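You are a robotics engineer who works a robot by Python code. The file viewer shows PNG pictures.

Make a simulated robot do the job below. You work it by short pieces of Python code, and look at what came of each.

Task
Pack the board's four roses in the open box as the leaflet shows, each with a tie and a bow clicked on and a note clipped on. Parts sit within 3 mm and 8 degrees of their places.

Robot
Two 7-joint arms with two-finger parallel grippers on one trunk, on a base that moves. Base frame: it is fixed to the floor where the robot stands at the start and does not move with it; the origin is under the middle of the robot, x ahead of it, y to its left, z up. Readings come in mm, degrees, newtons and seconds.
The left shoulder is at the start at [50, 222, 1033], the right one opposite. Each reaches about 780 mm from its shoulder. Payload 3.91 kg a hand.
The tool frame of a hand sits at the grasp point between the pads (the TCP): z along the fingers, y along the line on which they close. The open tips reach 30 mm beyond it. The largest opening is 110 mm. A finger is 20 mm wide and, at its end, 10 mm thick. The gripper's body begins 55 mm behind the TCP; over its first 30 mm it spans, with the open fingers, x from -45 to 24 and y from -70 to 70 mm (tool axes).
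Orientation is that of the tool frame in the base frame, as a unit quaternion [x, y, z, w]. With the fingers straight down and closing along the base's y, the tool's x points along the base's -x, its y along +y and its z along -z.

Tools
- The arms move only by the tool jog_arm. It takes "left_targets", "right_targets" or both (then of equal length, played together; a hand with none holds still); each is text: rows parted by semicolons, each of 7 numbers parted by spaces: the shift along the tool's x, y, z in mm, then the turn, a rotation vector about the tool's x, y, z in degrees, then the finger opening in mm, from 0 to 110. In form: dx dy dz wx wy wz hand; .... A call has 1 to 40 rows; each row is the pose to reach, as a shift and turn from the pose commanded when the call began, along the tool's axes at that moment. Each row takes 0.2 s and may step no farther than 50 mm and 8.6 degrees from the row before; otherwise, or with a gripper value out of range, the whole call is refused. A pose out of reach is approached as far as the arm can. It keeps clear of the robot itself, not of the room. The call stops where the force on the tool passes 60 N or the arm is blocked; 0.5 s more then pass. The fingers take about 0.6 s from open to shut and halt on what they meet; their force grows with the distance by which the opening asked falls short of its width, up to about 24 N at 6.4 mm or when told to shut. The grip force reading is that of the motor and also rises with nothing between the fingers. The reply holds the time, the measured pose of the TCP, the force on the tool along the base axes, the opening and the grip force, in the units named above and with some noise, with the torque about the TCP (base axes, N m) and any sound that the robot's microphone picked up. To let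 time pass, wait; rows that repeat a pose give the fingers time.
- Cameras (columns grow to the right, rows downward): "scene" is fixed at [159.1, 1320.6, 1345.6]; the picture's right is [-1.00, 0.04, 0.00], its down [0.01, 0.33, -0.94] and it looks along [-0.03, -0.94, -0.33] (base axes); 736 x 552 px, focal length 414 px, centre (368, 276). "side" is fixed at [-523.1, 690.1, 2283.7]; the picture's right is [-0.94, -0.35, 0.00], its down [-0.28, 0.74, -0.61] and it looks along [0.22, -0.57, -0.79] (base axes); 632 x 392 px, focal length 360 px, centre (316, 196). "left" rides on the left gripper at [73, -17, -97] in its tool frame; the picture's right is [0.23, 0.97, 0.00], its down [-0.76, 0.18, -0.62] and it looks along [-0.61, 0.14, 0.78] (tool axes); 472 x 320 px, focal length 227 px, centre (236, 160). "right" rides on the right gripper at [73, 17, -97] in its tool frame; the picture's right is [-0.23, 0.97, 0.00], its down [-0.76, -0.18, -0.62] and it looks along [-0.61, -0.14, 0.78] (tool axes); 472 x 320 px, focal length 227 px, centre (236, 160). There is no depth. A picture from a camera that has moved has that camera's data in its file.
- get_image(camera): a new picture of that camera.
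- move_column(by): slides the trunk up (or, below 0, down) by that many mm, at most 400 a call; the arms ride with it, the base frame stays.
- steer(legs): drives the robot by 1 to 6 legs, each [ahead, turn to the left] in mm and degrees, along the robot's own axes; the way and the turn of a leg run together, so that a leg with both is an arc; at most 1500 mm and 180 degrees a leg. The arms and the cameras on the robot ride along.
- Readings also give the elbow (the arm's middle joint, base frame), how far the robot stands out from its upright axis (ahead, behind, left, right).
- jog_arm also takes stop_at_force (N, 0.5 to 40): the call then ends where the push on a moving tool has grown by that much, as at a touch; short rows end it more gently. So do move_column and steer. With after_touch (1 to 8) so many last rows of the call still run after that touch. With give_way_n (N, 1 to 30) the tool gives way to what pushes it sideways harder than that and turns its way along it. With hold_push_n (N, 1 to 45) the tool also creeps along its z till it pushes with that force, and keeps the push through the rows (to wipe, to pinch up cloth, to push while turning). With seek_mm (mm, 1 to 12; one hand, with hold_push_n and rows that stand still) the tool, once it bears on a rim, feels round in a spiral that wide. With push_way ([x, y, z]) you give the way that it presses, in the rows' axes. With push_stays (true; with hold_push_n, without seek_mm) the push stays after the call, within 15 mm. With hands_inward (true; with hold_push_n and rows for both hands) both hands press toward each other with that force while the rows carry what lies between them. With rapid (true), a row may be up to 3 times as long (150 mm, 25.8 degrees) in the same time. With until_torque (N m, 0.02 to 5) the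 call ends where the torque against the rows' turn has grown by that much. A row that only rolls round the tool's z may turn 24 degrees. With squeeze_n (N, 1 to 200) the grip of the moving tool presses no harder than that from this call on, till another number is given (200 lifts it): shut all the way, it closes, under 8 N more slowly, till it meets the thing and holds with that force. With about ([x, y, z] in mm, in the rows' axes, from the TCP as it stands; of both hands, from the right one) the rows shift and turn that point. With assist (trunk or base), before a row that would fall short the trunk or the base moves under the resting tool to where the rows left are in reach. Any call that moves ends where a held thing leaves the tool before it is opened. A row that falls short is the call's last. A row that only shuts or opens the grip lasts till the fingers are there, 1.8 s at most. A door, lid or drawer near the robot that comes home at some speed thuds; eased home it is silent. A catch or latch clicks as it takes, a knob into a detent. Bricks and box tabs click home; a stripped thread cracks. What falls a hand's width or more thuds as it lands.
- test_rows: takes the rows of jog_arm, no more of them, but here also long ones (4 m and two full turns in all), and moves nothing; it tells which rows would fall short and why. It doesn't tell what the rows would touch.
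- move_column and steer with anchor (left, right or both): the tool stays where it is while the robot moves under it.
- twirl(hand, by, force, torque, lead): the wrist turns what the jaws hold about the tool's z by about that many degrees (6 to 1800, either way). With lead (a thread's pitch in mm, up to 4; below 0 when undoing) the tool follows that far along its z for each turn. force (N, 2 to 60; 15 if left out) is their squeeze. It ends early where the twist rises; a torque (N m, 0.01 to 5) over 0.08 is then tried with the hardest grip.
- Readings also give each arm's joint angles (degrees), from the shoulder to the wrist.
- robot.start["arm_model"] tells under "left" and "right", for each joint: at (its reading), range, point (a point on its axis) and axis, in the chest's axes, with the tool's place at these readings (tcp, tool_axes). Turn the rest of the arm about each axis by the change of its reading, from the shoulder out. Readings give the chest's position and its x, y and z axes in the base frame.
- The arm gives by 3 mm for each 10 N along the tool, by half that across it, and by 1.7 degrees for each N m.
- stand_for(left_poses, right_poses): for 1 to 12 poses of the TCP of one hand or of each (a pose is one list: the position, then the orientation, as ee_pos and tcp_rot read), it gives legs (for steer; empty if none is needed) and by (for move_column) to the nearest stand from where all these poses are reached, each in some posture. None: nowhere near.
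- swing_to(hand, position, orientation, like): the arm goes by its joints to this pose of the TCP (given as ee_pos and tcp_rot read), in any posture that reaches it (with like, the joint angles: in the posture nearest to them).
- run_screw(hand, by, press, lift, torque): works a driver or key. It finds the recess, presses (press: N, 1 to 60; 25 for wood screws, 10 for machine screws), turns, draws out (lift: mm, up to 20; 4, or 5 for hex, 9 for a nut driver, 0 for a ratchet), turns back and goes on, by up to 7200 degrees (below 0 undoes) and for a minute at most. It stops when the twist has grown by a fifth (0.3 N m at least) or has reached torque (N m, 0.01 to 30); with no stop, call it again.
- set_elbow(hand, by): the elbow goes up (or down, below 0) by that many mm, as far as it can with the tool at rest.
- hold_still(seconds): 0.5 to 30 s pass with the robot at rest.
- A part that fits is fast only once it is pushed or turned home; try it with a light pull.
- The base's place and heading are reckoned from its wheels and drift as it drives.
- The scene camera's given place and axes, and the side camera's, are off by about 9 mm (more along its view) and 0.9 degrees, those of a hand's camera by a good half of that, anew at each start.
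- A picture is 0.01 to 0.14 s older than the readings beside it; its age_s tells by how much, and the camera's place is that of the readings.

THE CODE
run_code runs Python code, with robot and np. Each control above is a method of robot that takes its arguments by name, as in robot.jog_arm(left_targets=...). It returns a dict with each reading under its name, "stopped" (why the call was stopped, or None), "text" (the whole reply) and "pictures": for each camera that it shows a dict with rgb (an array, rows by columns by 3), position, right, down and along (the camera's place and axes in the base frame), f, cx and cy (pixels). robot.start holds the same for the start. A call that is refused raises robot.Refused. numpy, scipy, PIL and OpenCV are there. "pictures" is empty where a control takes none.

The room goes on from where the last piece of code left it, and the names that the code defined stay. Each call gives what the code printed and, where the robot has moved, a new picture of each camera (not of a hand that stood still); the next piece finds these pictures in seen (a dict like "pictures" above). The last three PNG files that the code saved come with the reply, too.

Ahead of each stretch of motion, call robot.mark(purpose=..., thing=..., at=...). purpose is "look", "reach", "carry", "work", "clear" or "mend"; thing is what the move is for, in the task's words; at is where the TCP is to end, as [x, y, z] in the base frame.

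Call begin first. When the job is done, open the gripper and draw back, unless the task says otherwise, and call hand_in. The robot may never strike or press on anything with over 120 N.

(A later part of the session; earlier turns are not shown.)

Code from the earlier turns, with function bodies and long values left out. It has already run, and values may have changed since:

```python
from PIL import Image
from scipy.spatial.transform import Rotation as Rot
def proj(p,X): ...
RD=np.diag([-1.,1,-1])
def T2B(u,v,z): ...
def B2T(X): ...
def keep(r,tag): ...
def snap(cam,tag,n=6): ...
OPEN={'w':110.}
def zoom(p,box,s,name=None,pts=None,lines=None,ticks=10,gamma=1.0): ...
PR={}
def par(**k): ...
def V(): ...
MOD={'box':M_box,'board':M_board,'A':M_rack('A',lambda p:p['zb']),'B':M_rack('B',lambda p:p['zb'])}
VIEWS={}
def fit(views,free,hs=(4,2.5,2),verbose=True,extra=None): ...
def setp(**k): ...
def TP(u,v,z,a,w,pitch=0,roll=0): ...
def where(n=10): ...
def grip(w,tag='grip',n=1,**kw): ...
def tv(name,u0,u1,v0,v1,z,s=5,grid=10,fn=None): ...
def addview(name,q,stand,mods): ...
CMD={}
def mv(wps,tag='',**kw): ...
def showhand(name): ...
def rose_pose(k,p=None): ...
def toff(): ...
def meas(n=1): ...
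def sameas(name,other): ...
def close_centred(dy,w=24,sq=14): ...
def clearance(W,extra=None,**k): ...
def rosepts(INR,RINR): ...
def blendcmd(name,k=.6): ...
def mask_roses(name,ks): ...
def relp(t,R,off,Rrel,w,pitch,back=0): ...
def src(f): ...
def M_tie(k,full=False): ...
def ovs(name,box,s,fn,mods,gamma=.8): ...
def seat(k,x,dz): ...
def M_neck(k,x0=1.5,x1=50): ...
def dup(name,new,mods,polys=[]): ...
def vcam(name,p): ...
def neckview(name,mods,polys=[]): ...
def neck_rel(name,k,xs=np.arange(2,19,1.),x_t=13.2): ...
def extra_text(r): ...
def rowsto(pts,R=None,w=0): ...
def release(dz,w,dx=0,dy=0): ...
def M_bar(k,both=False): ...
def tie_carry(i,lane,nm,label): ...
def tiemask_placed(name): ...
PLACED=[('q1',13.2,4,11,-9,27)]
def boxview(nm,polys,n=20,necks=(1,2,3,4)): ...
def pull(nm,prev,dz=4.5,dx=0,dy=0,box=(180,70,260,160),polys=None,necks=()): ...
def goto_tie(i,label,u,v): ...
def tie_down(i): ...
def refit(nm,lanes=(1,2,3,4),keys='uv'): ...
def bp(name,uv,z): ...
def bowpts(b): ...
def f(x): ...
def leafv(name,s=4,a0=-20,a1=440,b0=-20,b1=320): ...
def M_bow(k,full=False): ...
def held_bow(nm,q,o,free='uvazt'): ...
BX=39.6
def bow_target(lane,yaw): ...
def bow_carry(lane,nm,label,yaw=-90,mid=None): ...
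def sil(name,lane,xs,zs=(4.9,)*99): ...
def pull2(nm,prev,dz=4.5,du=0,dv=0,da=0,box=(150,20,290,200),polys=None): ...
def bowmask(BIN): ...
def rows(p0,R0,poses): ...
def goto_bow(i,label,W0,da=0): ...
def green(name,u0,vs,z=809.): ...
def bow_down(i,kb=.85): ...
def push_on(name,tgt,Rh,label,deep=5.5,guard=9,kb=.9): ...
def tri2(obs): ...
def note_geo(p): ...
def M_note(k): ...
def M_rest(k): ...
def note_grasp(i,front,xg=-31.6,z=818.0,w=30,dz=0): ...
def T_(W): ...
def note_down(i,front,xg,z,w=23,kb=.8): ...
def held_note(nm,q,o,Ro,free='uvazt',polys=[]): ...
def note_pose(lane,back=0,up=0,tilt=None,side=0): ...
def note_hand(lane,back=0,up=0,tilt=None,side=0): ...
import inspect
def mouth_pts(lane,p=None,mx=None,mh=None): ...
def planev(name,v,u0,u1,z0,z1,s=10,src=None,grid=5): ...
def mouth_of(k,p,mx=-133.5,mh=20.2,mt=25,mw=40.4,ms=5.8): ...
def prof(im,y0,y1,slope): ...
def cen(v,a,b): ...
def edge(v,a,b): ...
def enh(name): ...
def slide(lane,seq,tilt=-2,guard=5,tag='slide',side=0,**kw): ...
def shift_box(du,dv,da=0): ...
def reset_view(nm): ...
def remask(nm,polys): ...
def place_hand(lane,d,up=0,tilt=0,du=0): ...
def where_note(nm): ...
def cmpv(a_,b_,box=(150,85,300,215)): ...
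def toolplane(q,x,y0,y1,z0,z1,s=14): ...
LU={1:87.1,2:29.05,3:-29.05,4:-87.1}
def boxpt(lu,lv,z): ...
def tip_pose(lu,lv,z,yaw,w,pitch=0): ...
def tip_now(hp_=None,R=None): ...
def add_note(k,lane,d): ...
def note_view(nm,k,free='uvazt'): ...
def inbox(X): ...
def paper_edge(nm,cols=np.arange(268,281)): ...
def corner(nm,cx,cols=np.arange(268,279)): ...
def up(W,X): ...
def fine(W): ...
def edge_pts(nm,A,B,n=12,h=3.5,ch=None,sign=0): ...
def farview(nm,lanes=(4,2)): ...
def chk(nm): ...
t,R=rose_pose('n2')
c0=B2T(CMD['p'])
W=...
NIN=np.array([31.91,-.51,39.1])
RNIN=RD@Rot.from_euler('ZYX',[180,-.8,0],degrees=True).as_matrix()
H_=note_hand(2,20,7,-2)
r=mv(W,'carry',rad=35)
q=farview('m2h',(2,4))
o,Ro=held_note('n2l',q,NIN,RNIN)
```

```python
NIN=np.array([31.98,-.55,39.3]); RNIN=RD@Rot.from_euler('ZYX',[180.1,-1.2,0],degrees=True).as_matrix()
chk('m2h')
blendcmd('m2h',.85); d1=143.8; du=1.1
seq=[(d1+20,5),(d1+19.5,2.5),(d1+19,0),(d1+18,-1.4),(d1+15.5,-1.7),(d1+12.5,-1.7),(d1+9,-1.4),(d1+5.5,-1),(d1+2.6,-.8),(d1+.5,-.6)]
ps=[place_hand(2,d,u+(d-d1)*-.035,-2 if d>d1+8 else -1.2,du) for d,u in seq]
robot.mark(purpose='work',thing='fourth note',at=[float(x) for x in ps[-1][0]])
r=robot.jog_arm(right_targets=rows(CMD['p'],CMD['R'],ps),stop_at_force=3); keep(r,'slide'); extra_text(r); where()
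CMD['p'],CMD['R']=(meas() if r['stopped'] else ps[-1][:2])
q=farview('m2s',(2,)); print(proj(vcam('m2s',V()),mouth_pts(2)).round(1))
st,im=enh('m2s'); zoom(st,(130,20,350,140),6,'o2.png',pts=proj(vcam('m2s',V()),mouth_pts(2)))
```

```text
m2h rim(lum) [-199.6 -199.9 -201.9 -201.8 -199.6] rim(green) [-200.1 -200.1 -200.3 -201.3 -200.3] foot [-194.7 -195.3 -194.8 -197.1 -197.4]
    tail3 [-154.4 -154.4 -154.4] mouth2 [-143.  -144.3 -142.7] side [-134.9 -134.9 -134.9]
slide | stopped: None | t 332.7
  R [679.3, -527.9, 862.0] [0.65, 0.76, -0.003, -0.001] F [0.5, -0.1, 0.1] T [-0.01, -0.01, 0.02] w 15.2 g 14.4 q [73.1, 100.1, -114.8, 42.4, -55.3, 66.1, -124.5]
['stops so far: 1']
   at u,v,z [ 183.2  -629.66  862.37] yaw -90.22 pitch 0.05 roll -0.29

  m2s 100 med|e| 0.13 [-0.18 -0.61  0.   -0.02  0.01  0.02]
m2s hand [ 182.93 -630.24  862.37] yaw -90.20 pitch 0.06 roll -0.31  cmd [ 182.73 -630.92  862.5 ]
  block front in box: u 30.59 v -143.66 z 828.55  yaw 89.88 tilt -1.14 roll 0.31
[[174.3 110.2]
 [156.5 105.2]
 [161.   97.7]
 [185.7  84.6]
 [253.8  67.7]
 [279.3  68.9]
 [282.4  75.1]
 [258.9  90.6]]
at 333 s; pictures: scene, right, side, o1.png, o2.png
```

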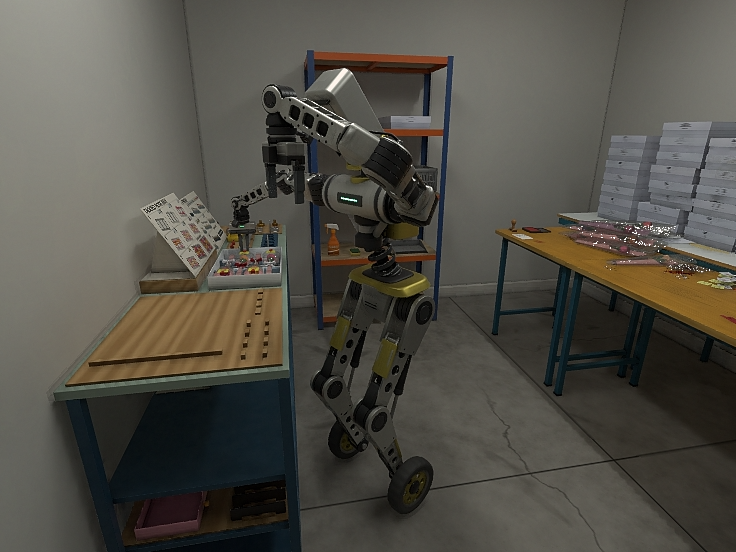

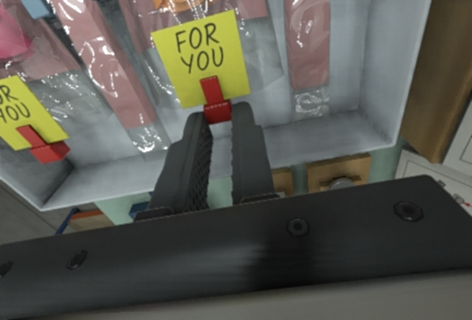

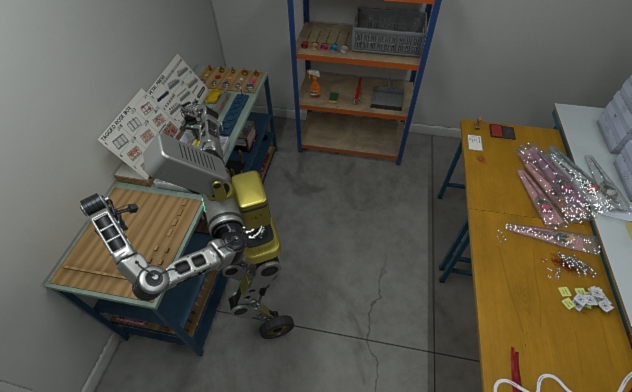

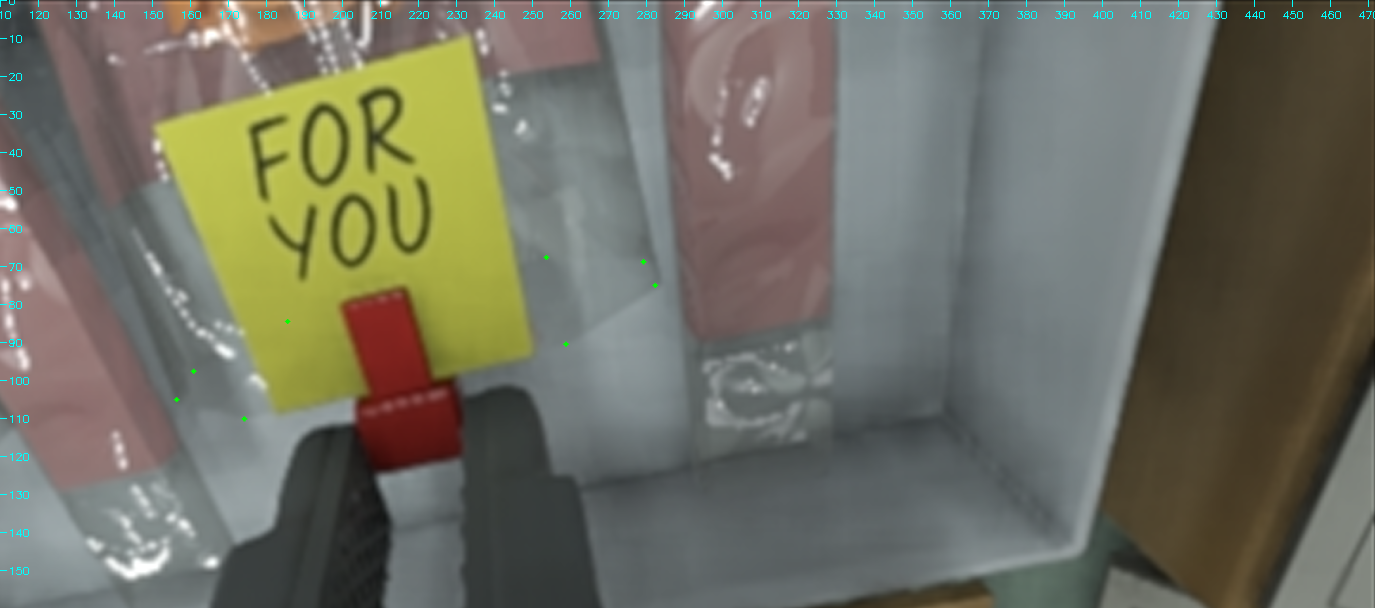

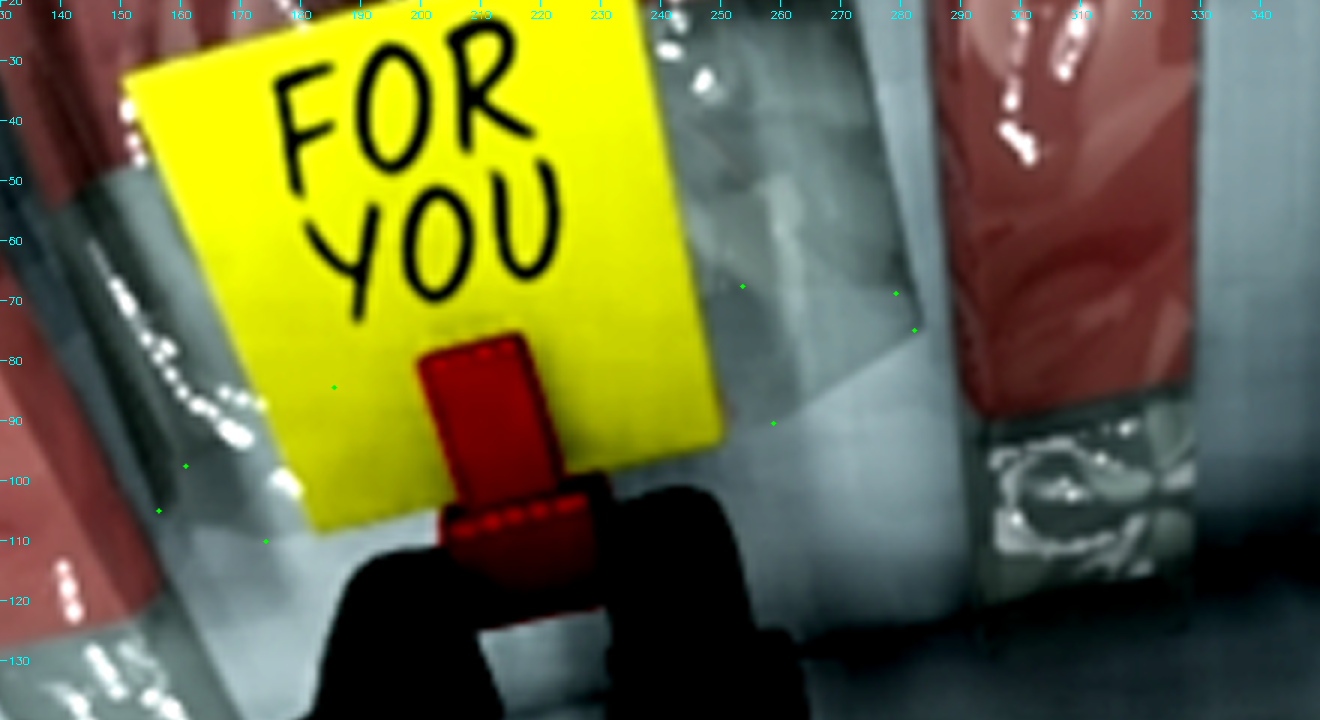

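```python
blendcmd('m2s',.85)
seq=[(143.5,.3,.8,1.2),(143.5,1.9,2.7,1.2),(143.8,3.5,4.6,1.1),(145.9,3.5,4.6,-.6),(145.9,1.7,3.1,-.6),(145.7,.1,1.5,-.6)]
ps=[place_hand(2,*s) for s in seq]
r=robot.jog_arm(right_targets=rows(CMD['p'],CMD['R'],ps),stop_at_force=4); keep(r,'seat'); extra_text(r); where()
CMD['p'],CMD['R']=(meas() if r['stopped'] else ps[-1][:2])
p=V(); setp(q2v=p['bv']-145.4+134.3,q2u=p['bu']+29.1)
q=farview('m2b',(2,)); print(proj(vcam('m2b',V()),mouth_pts(2)).round(1)); chk('m2b')
st,im=enh('m2b'); zoom(st,(130,20,350,140),6,'o2.png',pts=proj(vcam('m2b',V()),mouth_pts(2)))
add_note('P2',2,145.8); note_view('m2b','P2')
```

```text
seat | stopped: None | t 334.4
  R [678.7, -528.2, 862.9] [0.648, 0.761, -0.015, 0.02] F [-0.3, 0.0, -0.5] T [-0.01, 0.0, 0.02] w 15.2 g 14.8 q [70.9, 102.6, -111.0, 48.0, -60.6, 63.2, -120.3]
['stops so far: 1']
   at u,v,z [ 181.71 -629.33  863.4 ] yaw -89.95 pitch 2.79 roll 0.11

  m2b 101 med|e| 0.07 [-1.3  -0.55 -0.09 -0.   -0.02 -0.02]
m2b hand [ 180.33 -629.66  863.31] yaw -89.97 pitch 2.79 roll 0.13  cmd [ 181.03 -630.71  863.75]
  block front in box: u 28.20 v -144.71 z 828.95  yaw 90.11 tilt 1.59 roll -0.12
[[176.6 111. ]
 [157.9 104.9]
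 [161.8  96.8]
 [186.1  82.8]
 [254.5  66. ]
 [280.4  68.1]
 [283.8  75. ]
 [260.9  91.5]]
m2b rim(lum) [-200.  -198.7 -200.6 -197.4 -201.3] rim(green) [-200.  -202.  -201.3 -199.4 -198. ] foot [-195.3 -198.  -197.2 -196.5 -196.5]
    tail3 [-154.5 -154.5 -154.5] mouth2 [-144.6 -144.8 -143.5] side [-134.9 -132.4 -134.7]
P2u=179.80(0.09) P2v=-599.34(0.14) P2a=90.11(0.25) P2z=823.30(0.31) P2t=-1.07(0.55)
  m2bn 81 med|e| 0.22 [-1.3  -0.55 -0.09 -0.   -0.02 -0.02]
  P2 block front in box: u 28.16 v -144.70 z 828.83 yaw 90.09
at 334 s; pictures: scene, side, o1.png, o2.png
```

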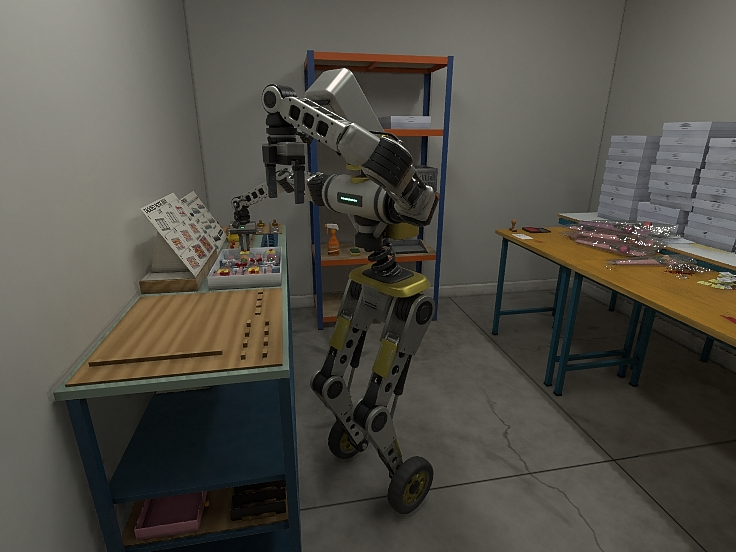

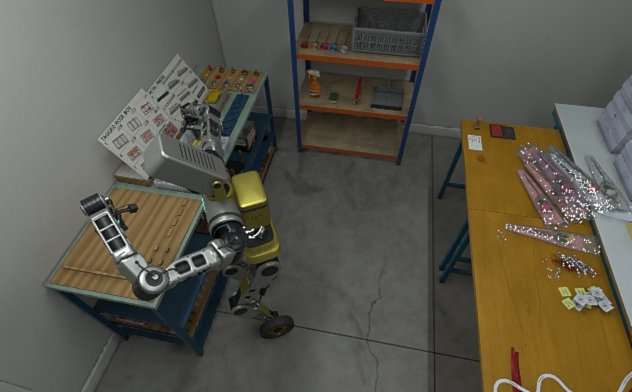

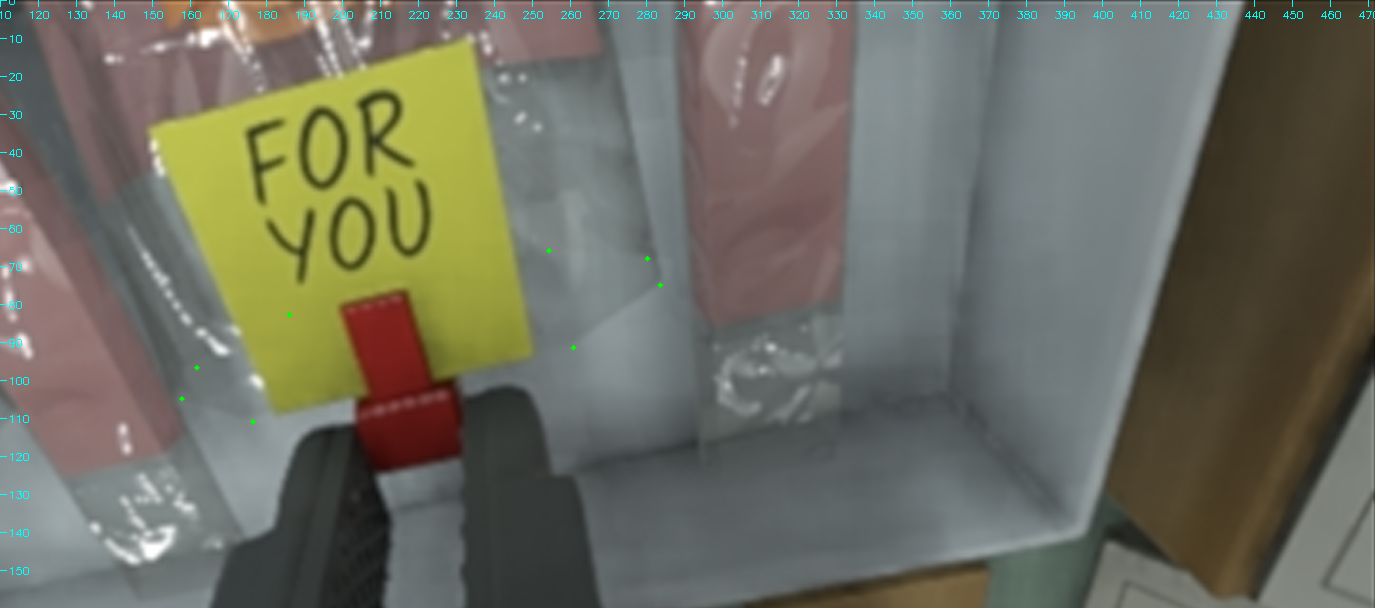

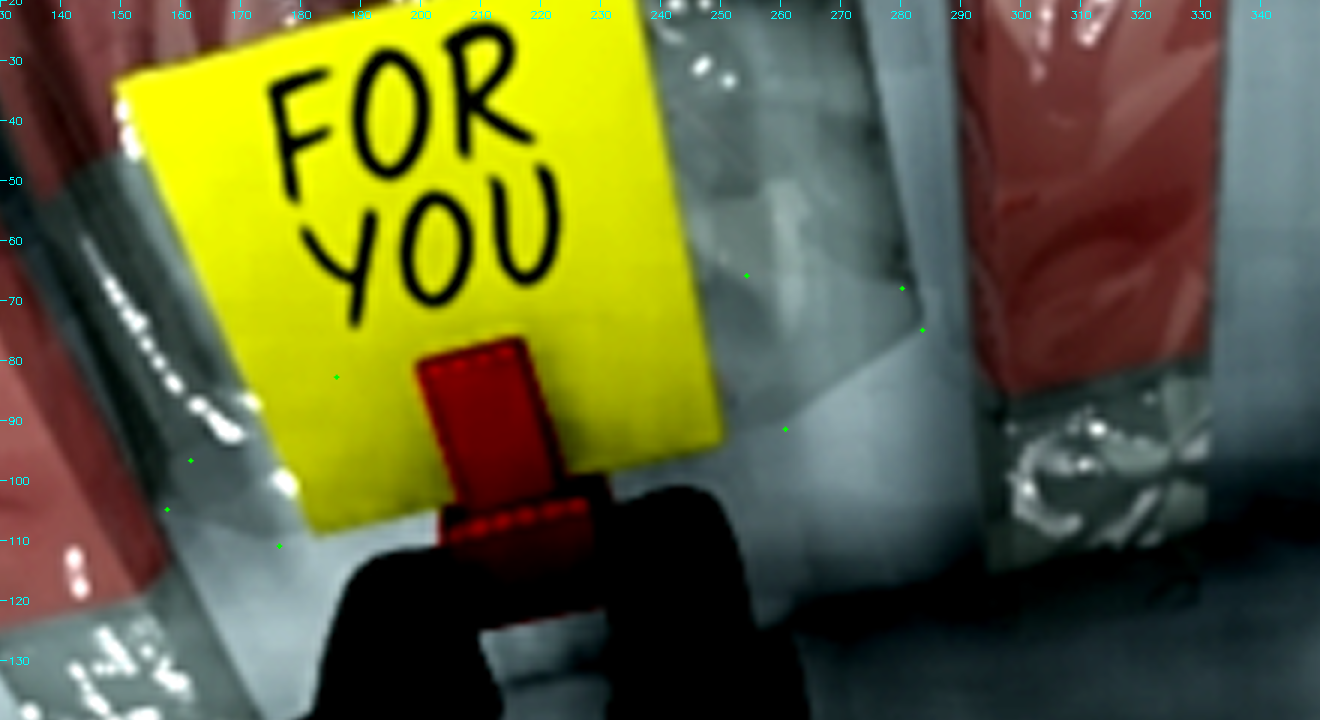

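```python
robot.mark(purpose='clear',thing='fourth note',at=[float(x) for x in CMD['p']+[0,0,30]])
r=grip(22,'open'); extra_text(r)
q=farview('m2c',(2,)); note_view('m2c','P2'); note_view('m2c','P4','uva')
print(PLACED)
c0=B2T(CMD['p'])
W=[(T2B(c0[0],c0[1]-1,c0[2]+32),CMD['R'],24),TP(150,-575,935,-70,70),TP(85,-496,962,0,110)]
fine(W); print(clearance(W))
```

```text
open | stopped: None | t 335.0
  R [678.9, -528.1, 862.9] [0.648, 0.761, -0.015, 0.02] F [0.2, 0.4, 0.4] T [0.02, -0.03, -0.01] w 22.1 g 0.2 q [70.9, 102.6, -111.0, 48.1, -60.6, 63.2, -120.3]
['right_mean force: [0.07, 0.37, -0.13]', 'stops so far: 1']

  m2c 98 med|e| 0.12 [-1.39 -0.52 -0.02 -0.   -0.03 -0.04]
m2c hand [ 180.38 -629.51  863.27] yaw -89.98 pitch 2.79 roll 0.13  cmd [ 181.03 -630.71  863.75]
  block front in box: u 28.26 v -144.56 z 828.91  yaw 90.11 tilt 1.59 roll -0.13
P2u=180.07(0.08) P2v=-598.88(0.15) P2a=90.01(0.19) P2z=823.03(0.34) P2t=-1.48(0.56)
  m2cn 88 med|e| 0.24 [-1.39 -0.52 -0.02 -0.   -0.03 -0.04]
  P2 block front in box: u 28.39 v -144.27 z 828.42 yaw 89.99
P4u=64.91(0.10) P4v=-599.26(0.07) P4a=89.57(0.29)
  m2cn 59 med|e| 0.25 [-1.39 -0.52 -0.02 -0.   -0.03 -0.04]
  P4 block front in box: u -86.92 v -144.57 z 828.68 yaw 89.55
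[('q1', 13.2, 4, 11, -9, 27), ('q2', 13.9, 4, 11, -9, 27), ('q3', 12.8, 4, 11, -9, 27), ('q4', 13.2, 4, 11, -9, 27), ('q4', 48, 21, 27, -9, 21), ('q2', 48, 21, 27, -9, 21), ('q3', 48, 21, 27, -9, 21), ('q1', 48, 21, 27, -9, 21), ('q3', -120, 28, 21, 14, 26), ('q1', -120, 28, 21, 14, 26), ('q4', -120, 28, 21, 14, 26)]
6 right hand would fall short: row 6 (row 6: joint 7 at its end (1 is at the shoulder); short by 9.0 mm and 6.0 degrees; another posture of the arm reaches the last pose; with assist the robot looks for a place from which the rows are in reach)
106.03064789521021
at 335 s; pictures: scene, right, side, o1.png
```

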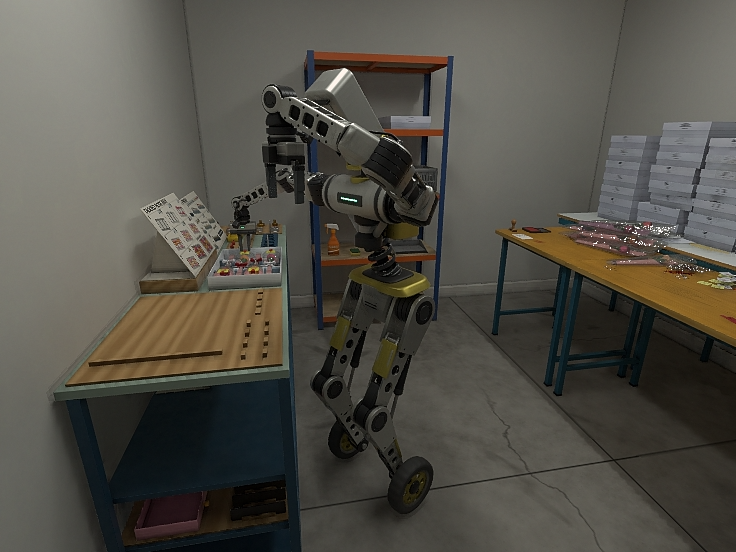

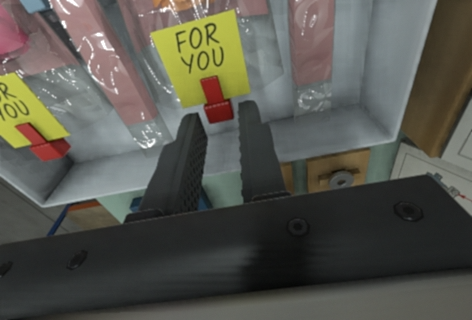

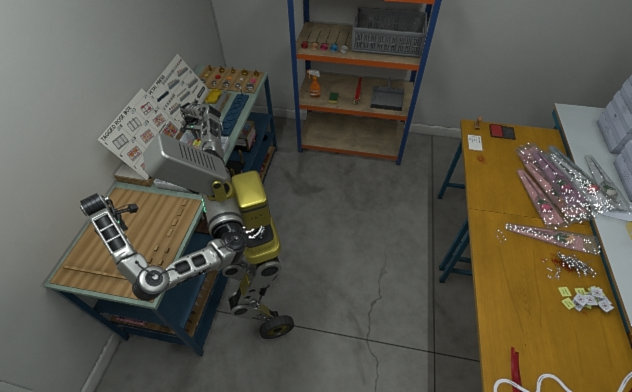

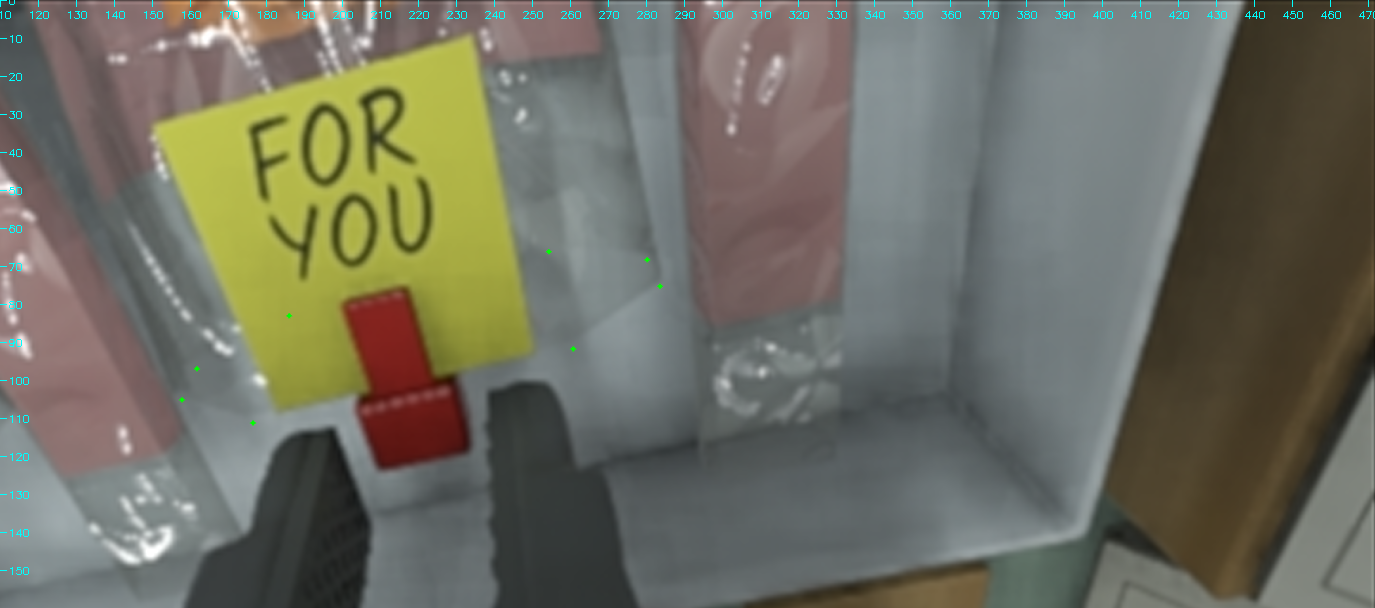

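```python
W=[(T2B(c0[0],c0[1]-1,c0[2]+32),CMD['R'],24),TP(165,-560,935,-90,70,-2),TP(132,-385,968,-90,110,-8)]
fine(W); print(clearance(W))
robot.mark(purpose='clear',thing='packed box',at=[float(x) for x in W[-1][0]])
r=mv(W,'clear',rad=40)
p=V(); setp(q2v=p['bv']-144.5+134.3,q2u=p['bu']+29.5); PLACED.append(('q2',-120,28,21,14,26))
q=boxview('fin',[],50); fit(['fin'],['fin_.'],hs=(5,4,2.5,1.8,1.5)); showhand('fin')
zoom(q,(0,0,472,250),2.9,'o1.png',gamma=.8,ticks=20)
ovs('fin',(0,0,472,250),2.9,'o2.png',['box','G','J'])
Image.fromarray(tv('fin',10,295,-680,-290,820,3.5,0)).save('o3.png')
```

```text
6 every row is in reach
106.01158924674682
clear | stopped: None | t 337.4
  R [588.8, -293.8, 967.4] [0.645, 0.761, 0.044, -0.051] F [-0.3, 0.1, 0.5] T [-0.02, 0.01, 0.02] w 108.2 g 0.0 q [60.7, 126.4, -78.2, 113.4, -71.1, 69.7, -74.4]
   ["right joints allow a turn about the tool's z of: [300.0, -100.0]", 'stops so far: 1']
   at u,v,z [ 130.5  -384.3   966.97] yaw -89.77 pitch -7.71 roll 0.25

  fin 107 med|e| 0.40 [ 0.16 -1.3  -0.41 -0.03 -0.   -0.06]
fin hand [ 130.45 -385.61  966.56] yaw -89.84 pitch -7.67 roll 0.25  cmd [ 132. -385.  968.]
at 337 s; pictures: scene, right, side, o1.png, o2.png, o3.png
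```

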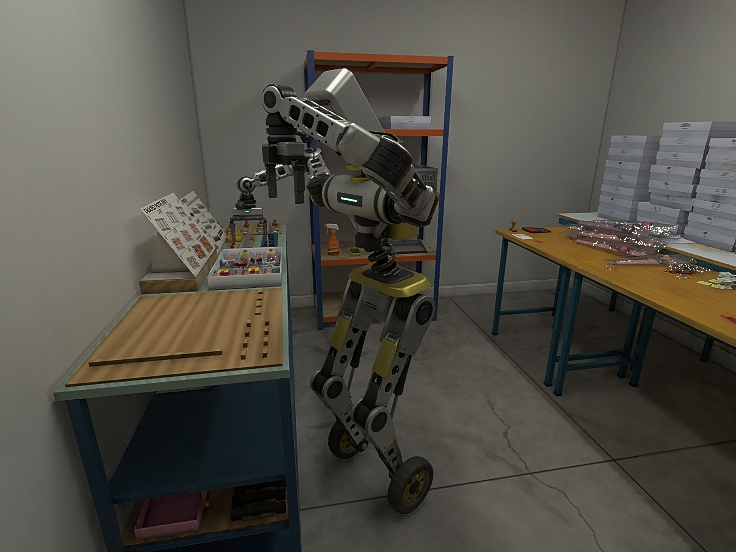

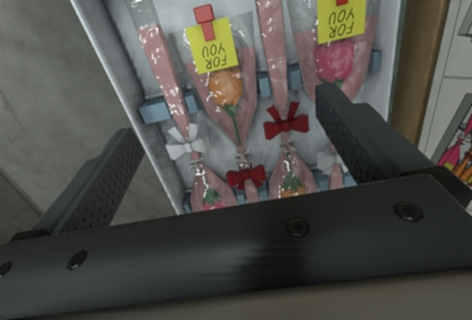

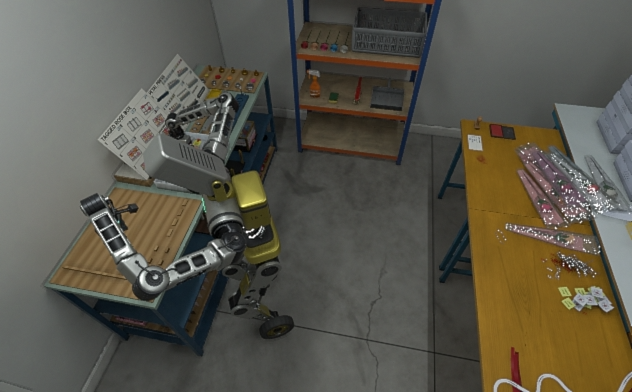

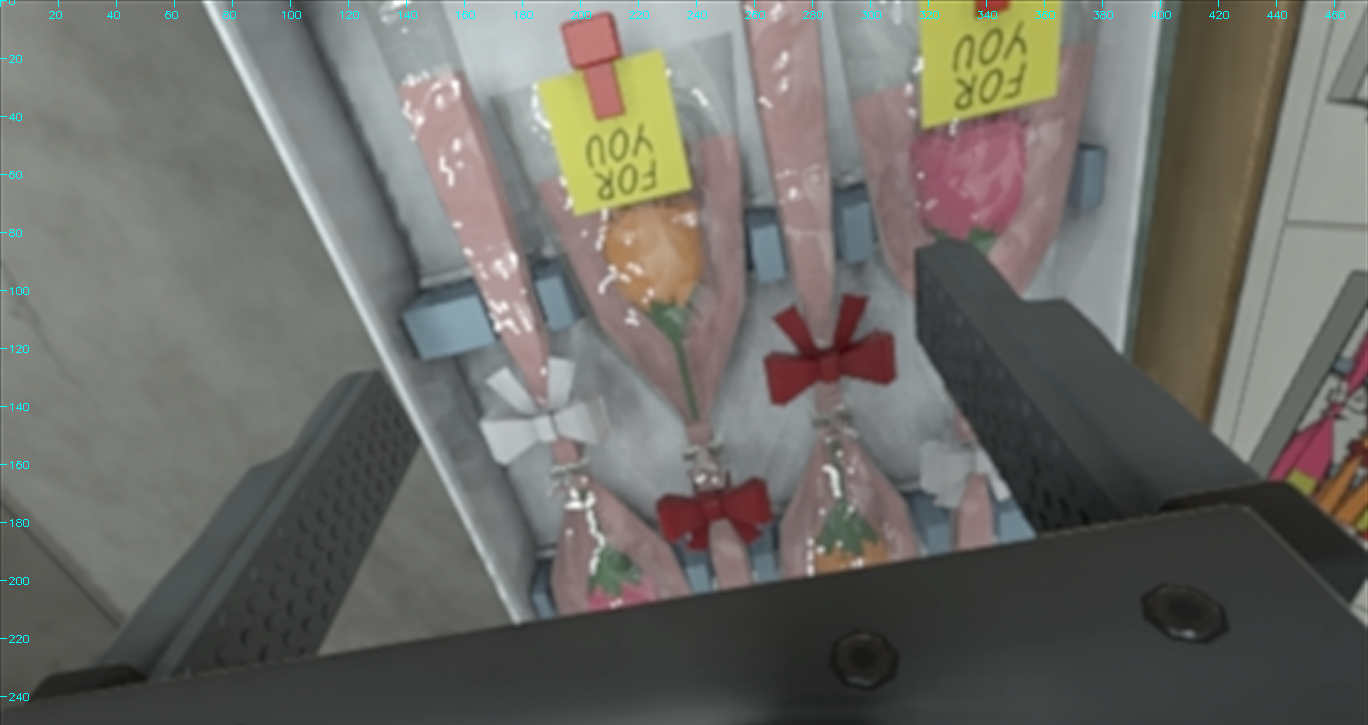

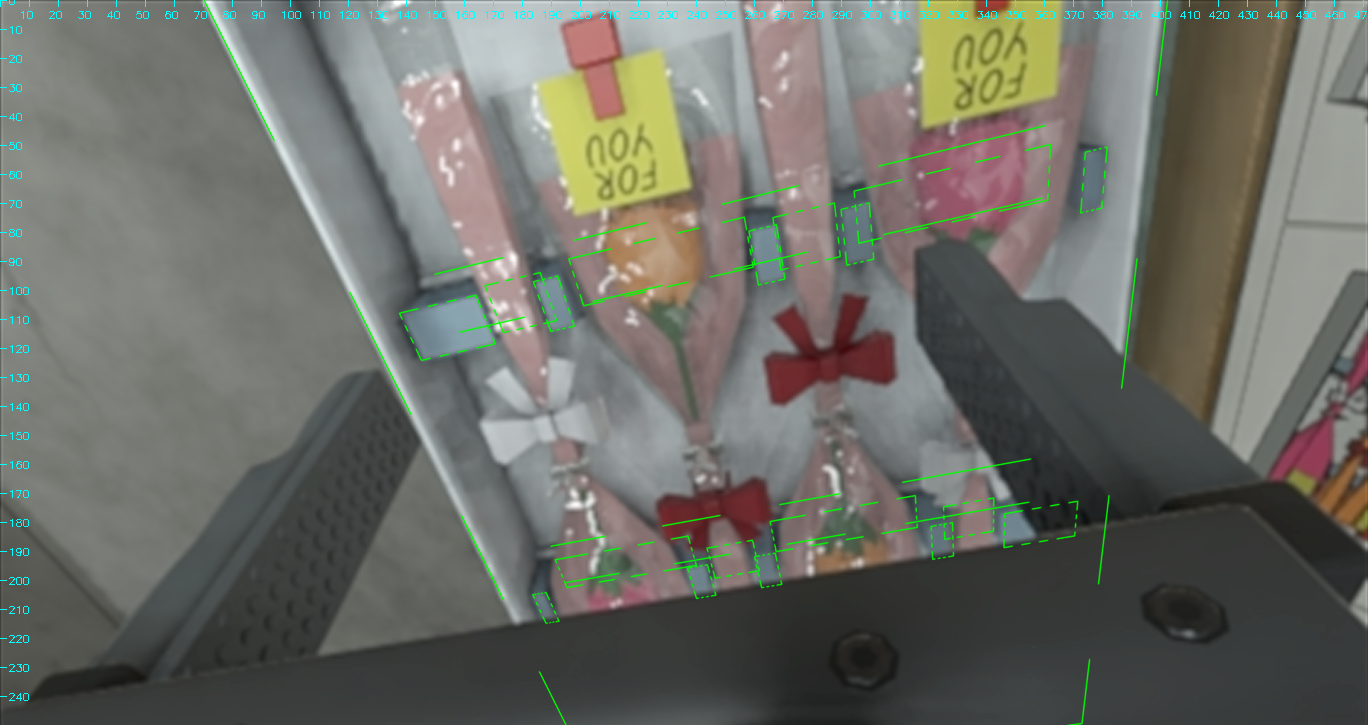

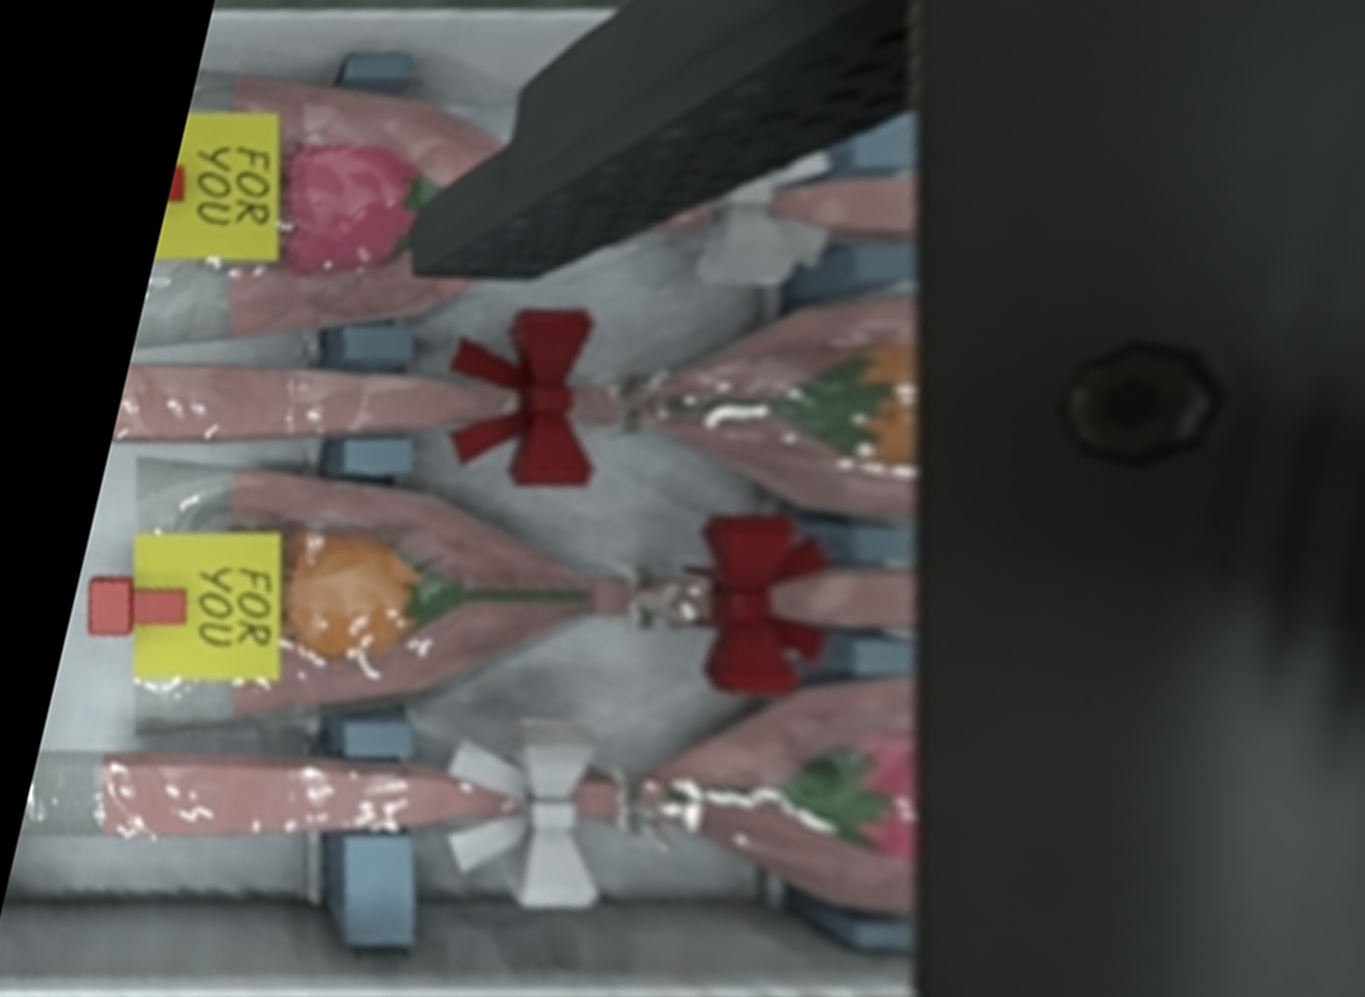

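```python
print(BX); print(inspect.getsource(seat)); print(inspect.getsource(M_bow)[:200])
p=V(); print({k:round(p[k],2) for k in('Ju','Jv','Ja','Gu','Gv','Ga','bu','bv','ba')})
# view pose from the box alone plus the two near notes, racks free
for k in('J','G'):
    par(**{k+'u':(p[k+'u'],.7),k+'v':(p[k+'v'],.8),k+'a':(p[k+'a'],.25)})
add_note('P3',3,146.1); setp(P3u=p['bu']-28.1); add_note('P1',1,146.3); setp(P1u=p['bu']+87.4)
for k in('P1','P3'): PR[k+'u'][2]=.5; PR[k+'v'][2]=.3; PR[k+'a'][2]=1
VIEWS['fin']['mods']=['box','G','J']; addview('finP',VIEWS['fin']['q'],'s3',['P1','P3'])
def tie_views(p): return np.array([(p['fin_%d'%i]-p['finP_%d'%i])/.005 for i in range(6)])
for i in range(6): PR['finP_%d'%i]=[PR['fin_%d'%i][0],0,100]
fit(['fin','finP'],['fin_.','finP_.','[JG][uva]','P[13][uva]'],hs=(3,2,1.5,1.5),extra=tie_views); showhand('fin')
p=V(); print('racks in box',inbox([p['Ju'],p['Jv'],0]).round(1),inbox([p['Gu'],p['Gv'],0]).round(1))
ovs('fin',(110,0,410,220),4.5,'o1.png',['box','G','J','P1','P3'])
```

```text
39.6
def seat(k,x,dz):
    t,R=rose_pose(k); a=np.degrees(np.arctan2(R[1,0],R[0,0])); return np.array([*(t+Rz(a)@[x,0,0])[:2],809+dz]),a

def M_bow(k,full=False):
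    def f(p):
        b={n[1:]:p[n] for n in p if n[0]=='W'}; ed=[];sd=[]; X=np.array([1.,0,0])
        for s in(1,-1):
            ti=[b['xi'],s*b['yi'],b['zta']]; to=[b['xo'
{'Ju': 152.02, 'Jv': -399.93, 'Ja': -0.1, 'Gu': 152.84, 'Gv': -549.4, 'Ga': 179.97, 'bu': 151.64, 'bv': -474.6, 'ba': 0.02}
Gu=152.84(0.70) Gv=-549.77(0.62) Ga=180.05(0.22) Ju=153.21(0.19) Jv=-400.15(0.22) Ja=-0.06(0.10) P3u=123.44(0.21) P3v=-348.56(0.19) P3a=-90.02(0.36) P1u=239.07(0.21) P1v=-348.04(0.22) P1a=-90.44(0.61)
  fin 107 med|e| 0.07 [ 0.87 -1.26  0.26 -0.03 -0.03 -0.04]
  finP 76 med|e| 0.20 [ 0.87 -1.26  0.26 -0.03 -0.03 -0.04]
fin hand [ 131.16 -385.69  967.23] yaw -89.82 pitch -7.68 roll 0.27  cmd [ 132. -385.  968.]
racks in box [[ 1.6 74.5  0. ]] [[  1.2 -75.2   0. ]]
at 337 s; pictures: o1.png
```

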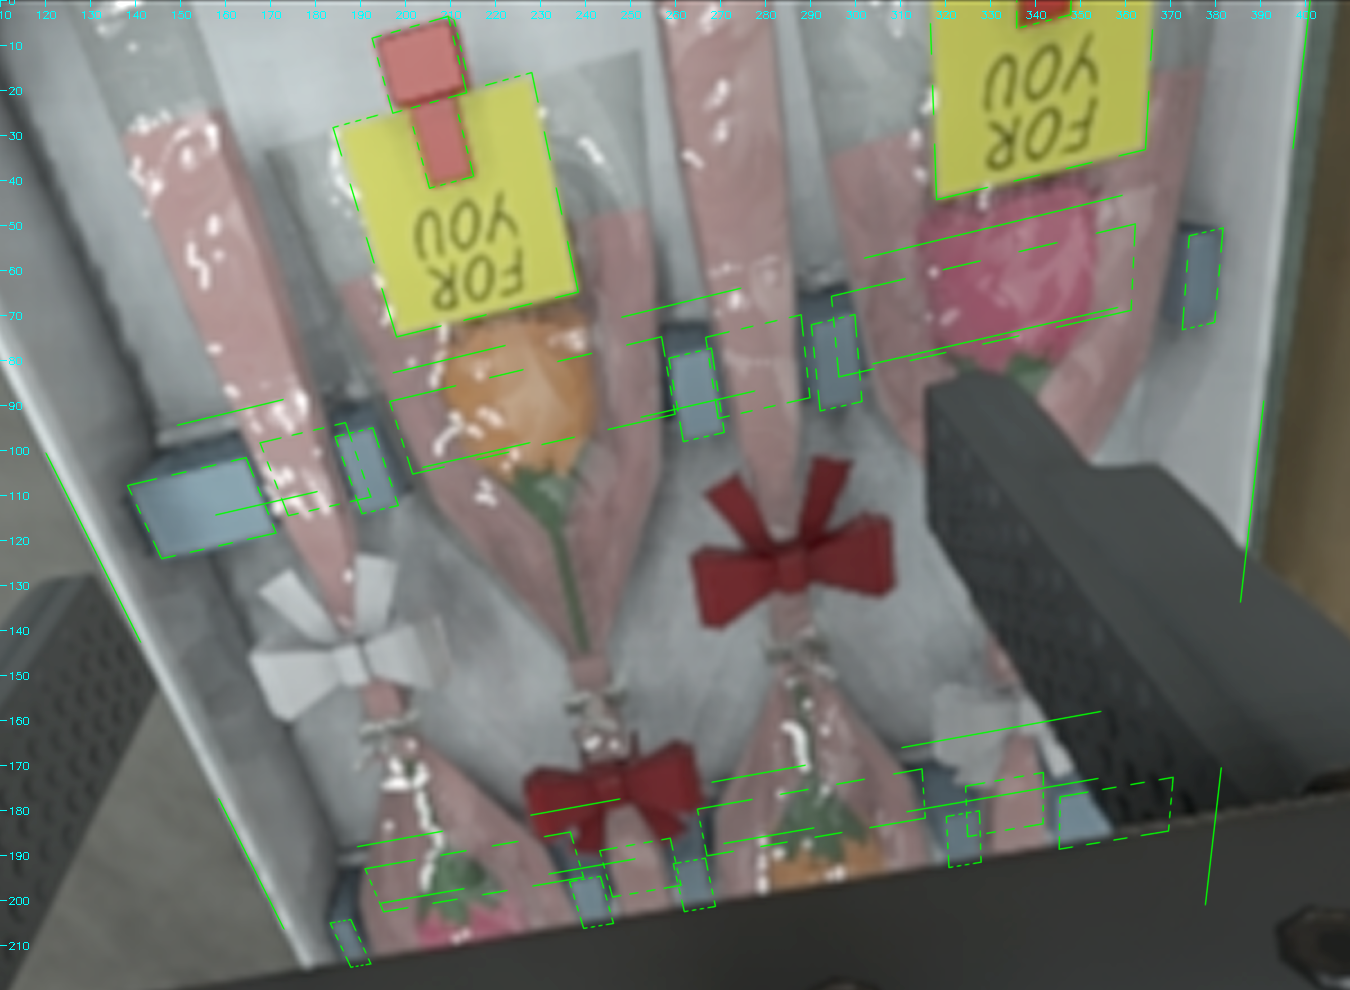

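```python
p=V(); ks=[]
for ln in(1,2,3,4):
    sg=1 if ln in(2,4) else -1; x=boxpt(LU[ln]+.5,sg*28.8,0); k='U%d'%ln
    par(**{k+'u':(x[0],1.5),k+'v':(x[1],2),k+'a':(90*sg,1.5),k+'z':(814.4,.3)}); MOD[k]=M_bow(k); ks.append(k)
addview('finB',VIEWS['fin']['q'],'s3',ks)
for i in range(6): PR['finB_%d'%i]=list(PR['fin_%d'%i])
fit(['finB'],['U.[uva]'],hs=(3,2,1.5,1.5)); p=V()
for k in ks: print(k,inbox([p[k+'u'],p[k+'v'],0]).round(1),round(p[k+'a'],1))
ovs('finB',(150,90,370,200),6,'o1.png',ks)
print({k:round(p[k],2) for k in('td','tw','twi','th','tth','tph')})
zoom(VIEWS['fin']['q'],(175,130,305,180),10,'o2.png',gamma=.9)
Image.fromarray(tv('fin',45,260,-520,-430,816,5.5,5)).save('o3.png')
```

```text
U1u=239.91(0.33) U1v=-502.10(0.38) U1a=-90.87(1.14) U2u=181.72(0.19) U2v=-446.14(0.15) U2a=90.09(0.45) U3u=123.30(0.25) U3v=-502.59(0.24) U3a=-88.61(0.64) U4u=64.22(0.16) U4v=-446.41(0.14) U4a=89.68(0.40)
  finB 88 med|e| 0.25 [ 0.87 -1.26  0.26 -0.03 -0.03 -0.04]
U1 [[ 88.3 -27.5   0. ]] -90.9
U2 [[30.1 28.5  0. ]] 90.1
U3 [[-28.3 -28.    0. ]] -88.6
U4 [[-87.4  28.2   0. ]] 89.7
{'td': 2.37, 'tw': 9.3, 'twi': 6.2, 'th': 15.88, 'tth': 2.65, 'tph': 16.0}
at 337 s; pictures: o1.png, o2.png, o3.png
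```

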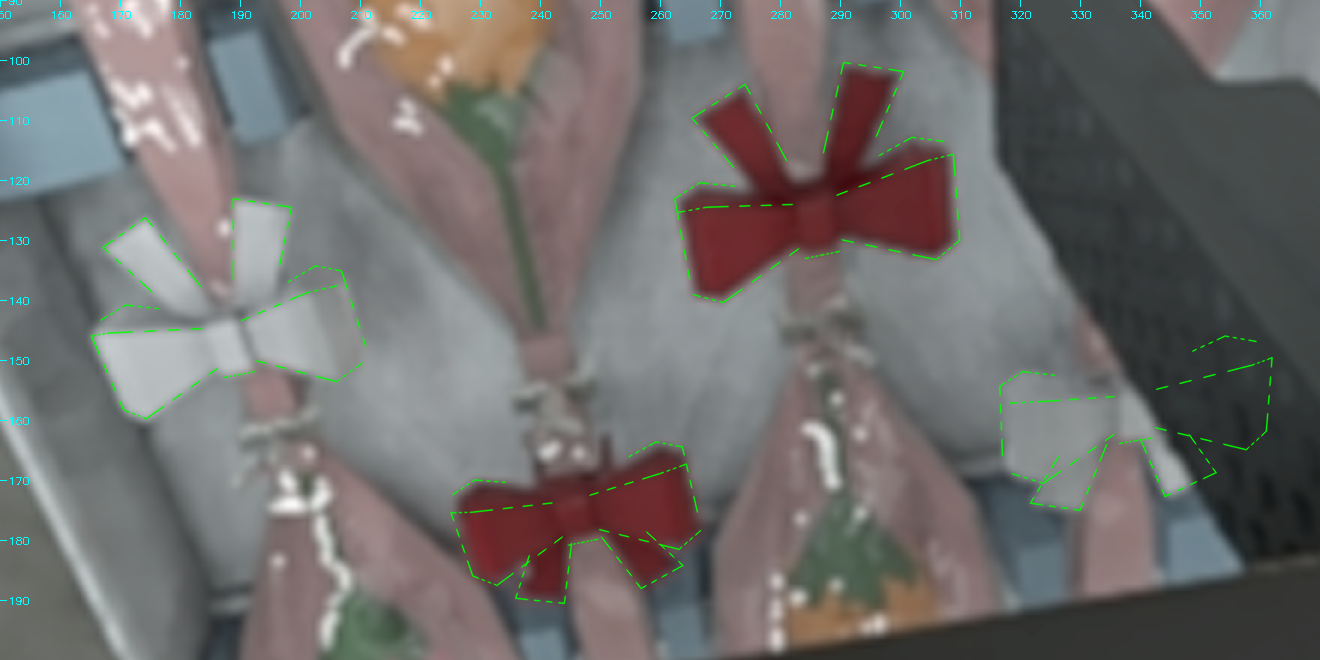

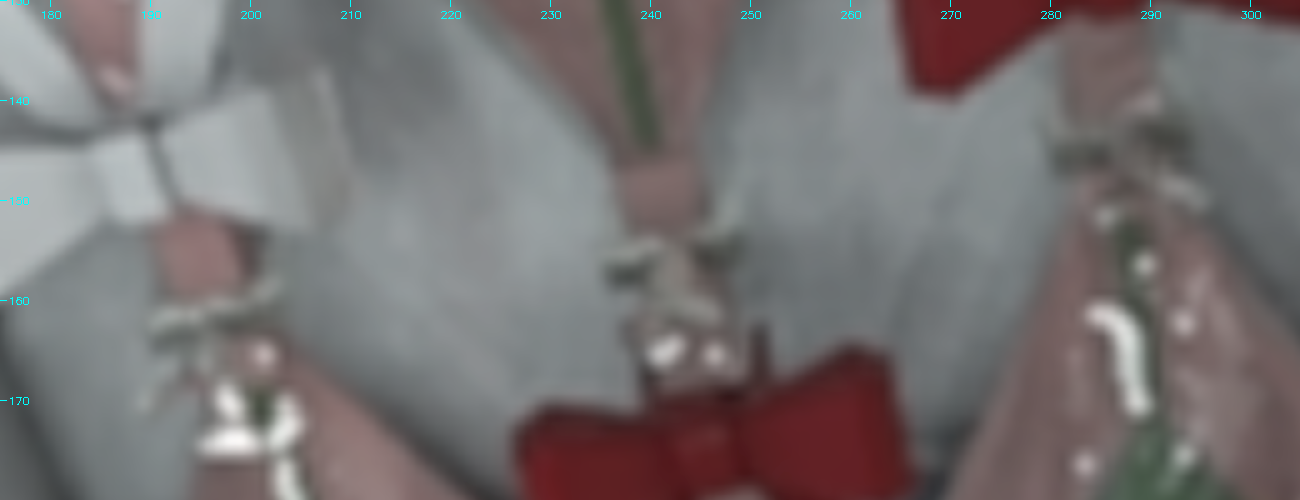

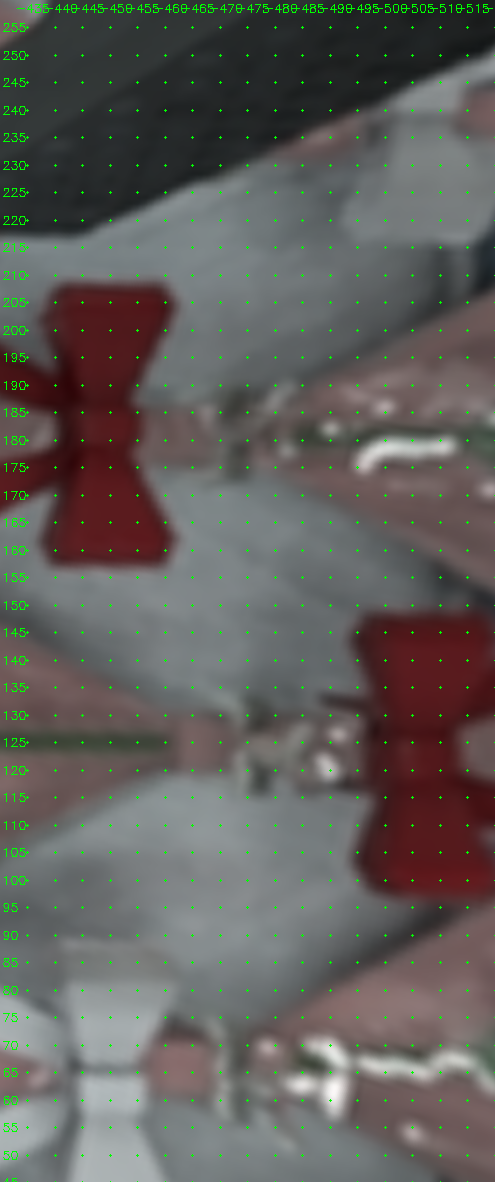

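```python
qs=snap('scene','s_fin',30); qd=snap('side','d_fin',30)
a=zoom(robot.start['pictures']['scene'],(130,180,310,320),4,None,gamma=.8,ticks=0); b=zoom(qs,(130,180,310,320),4,None,gamma=.8,ticks=0); Image.fromarray(np.hstack([a,b])).save('o1.png')
zoom(qs,(200,235,295,298),13,'o2.png',gamma=.8,ticks=0)
a=zoom(robot.start['pictures']['side'],(90,40,290,200),3.6,None,gamma=.8,ticks=0); b=zoom(qd,(90,40,290,200),3.6,None,gamma=.8,ticks=0); Image.fromarray(np.hstack([a,b])).save('o3.png')
```

```text
at 337 s; pictures: o1.png, o2.png, o3.png
```

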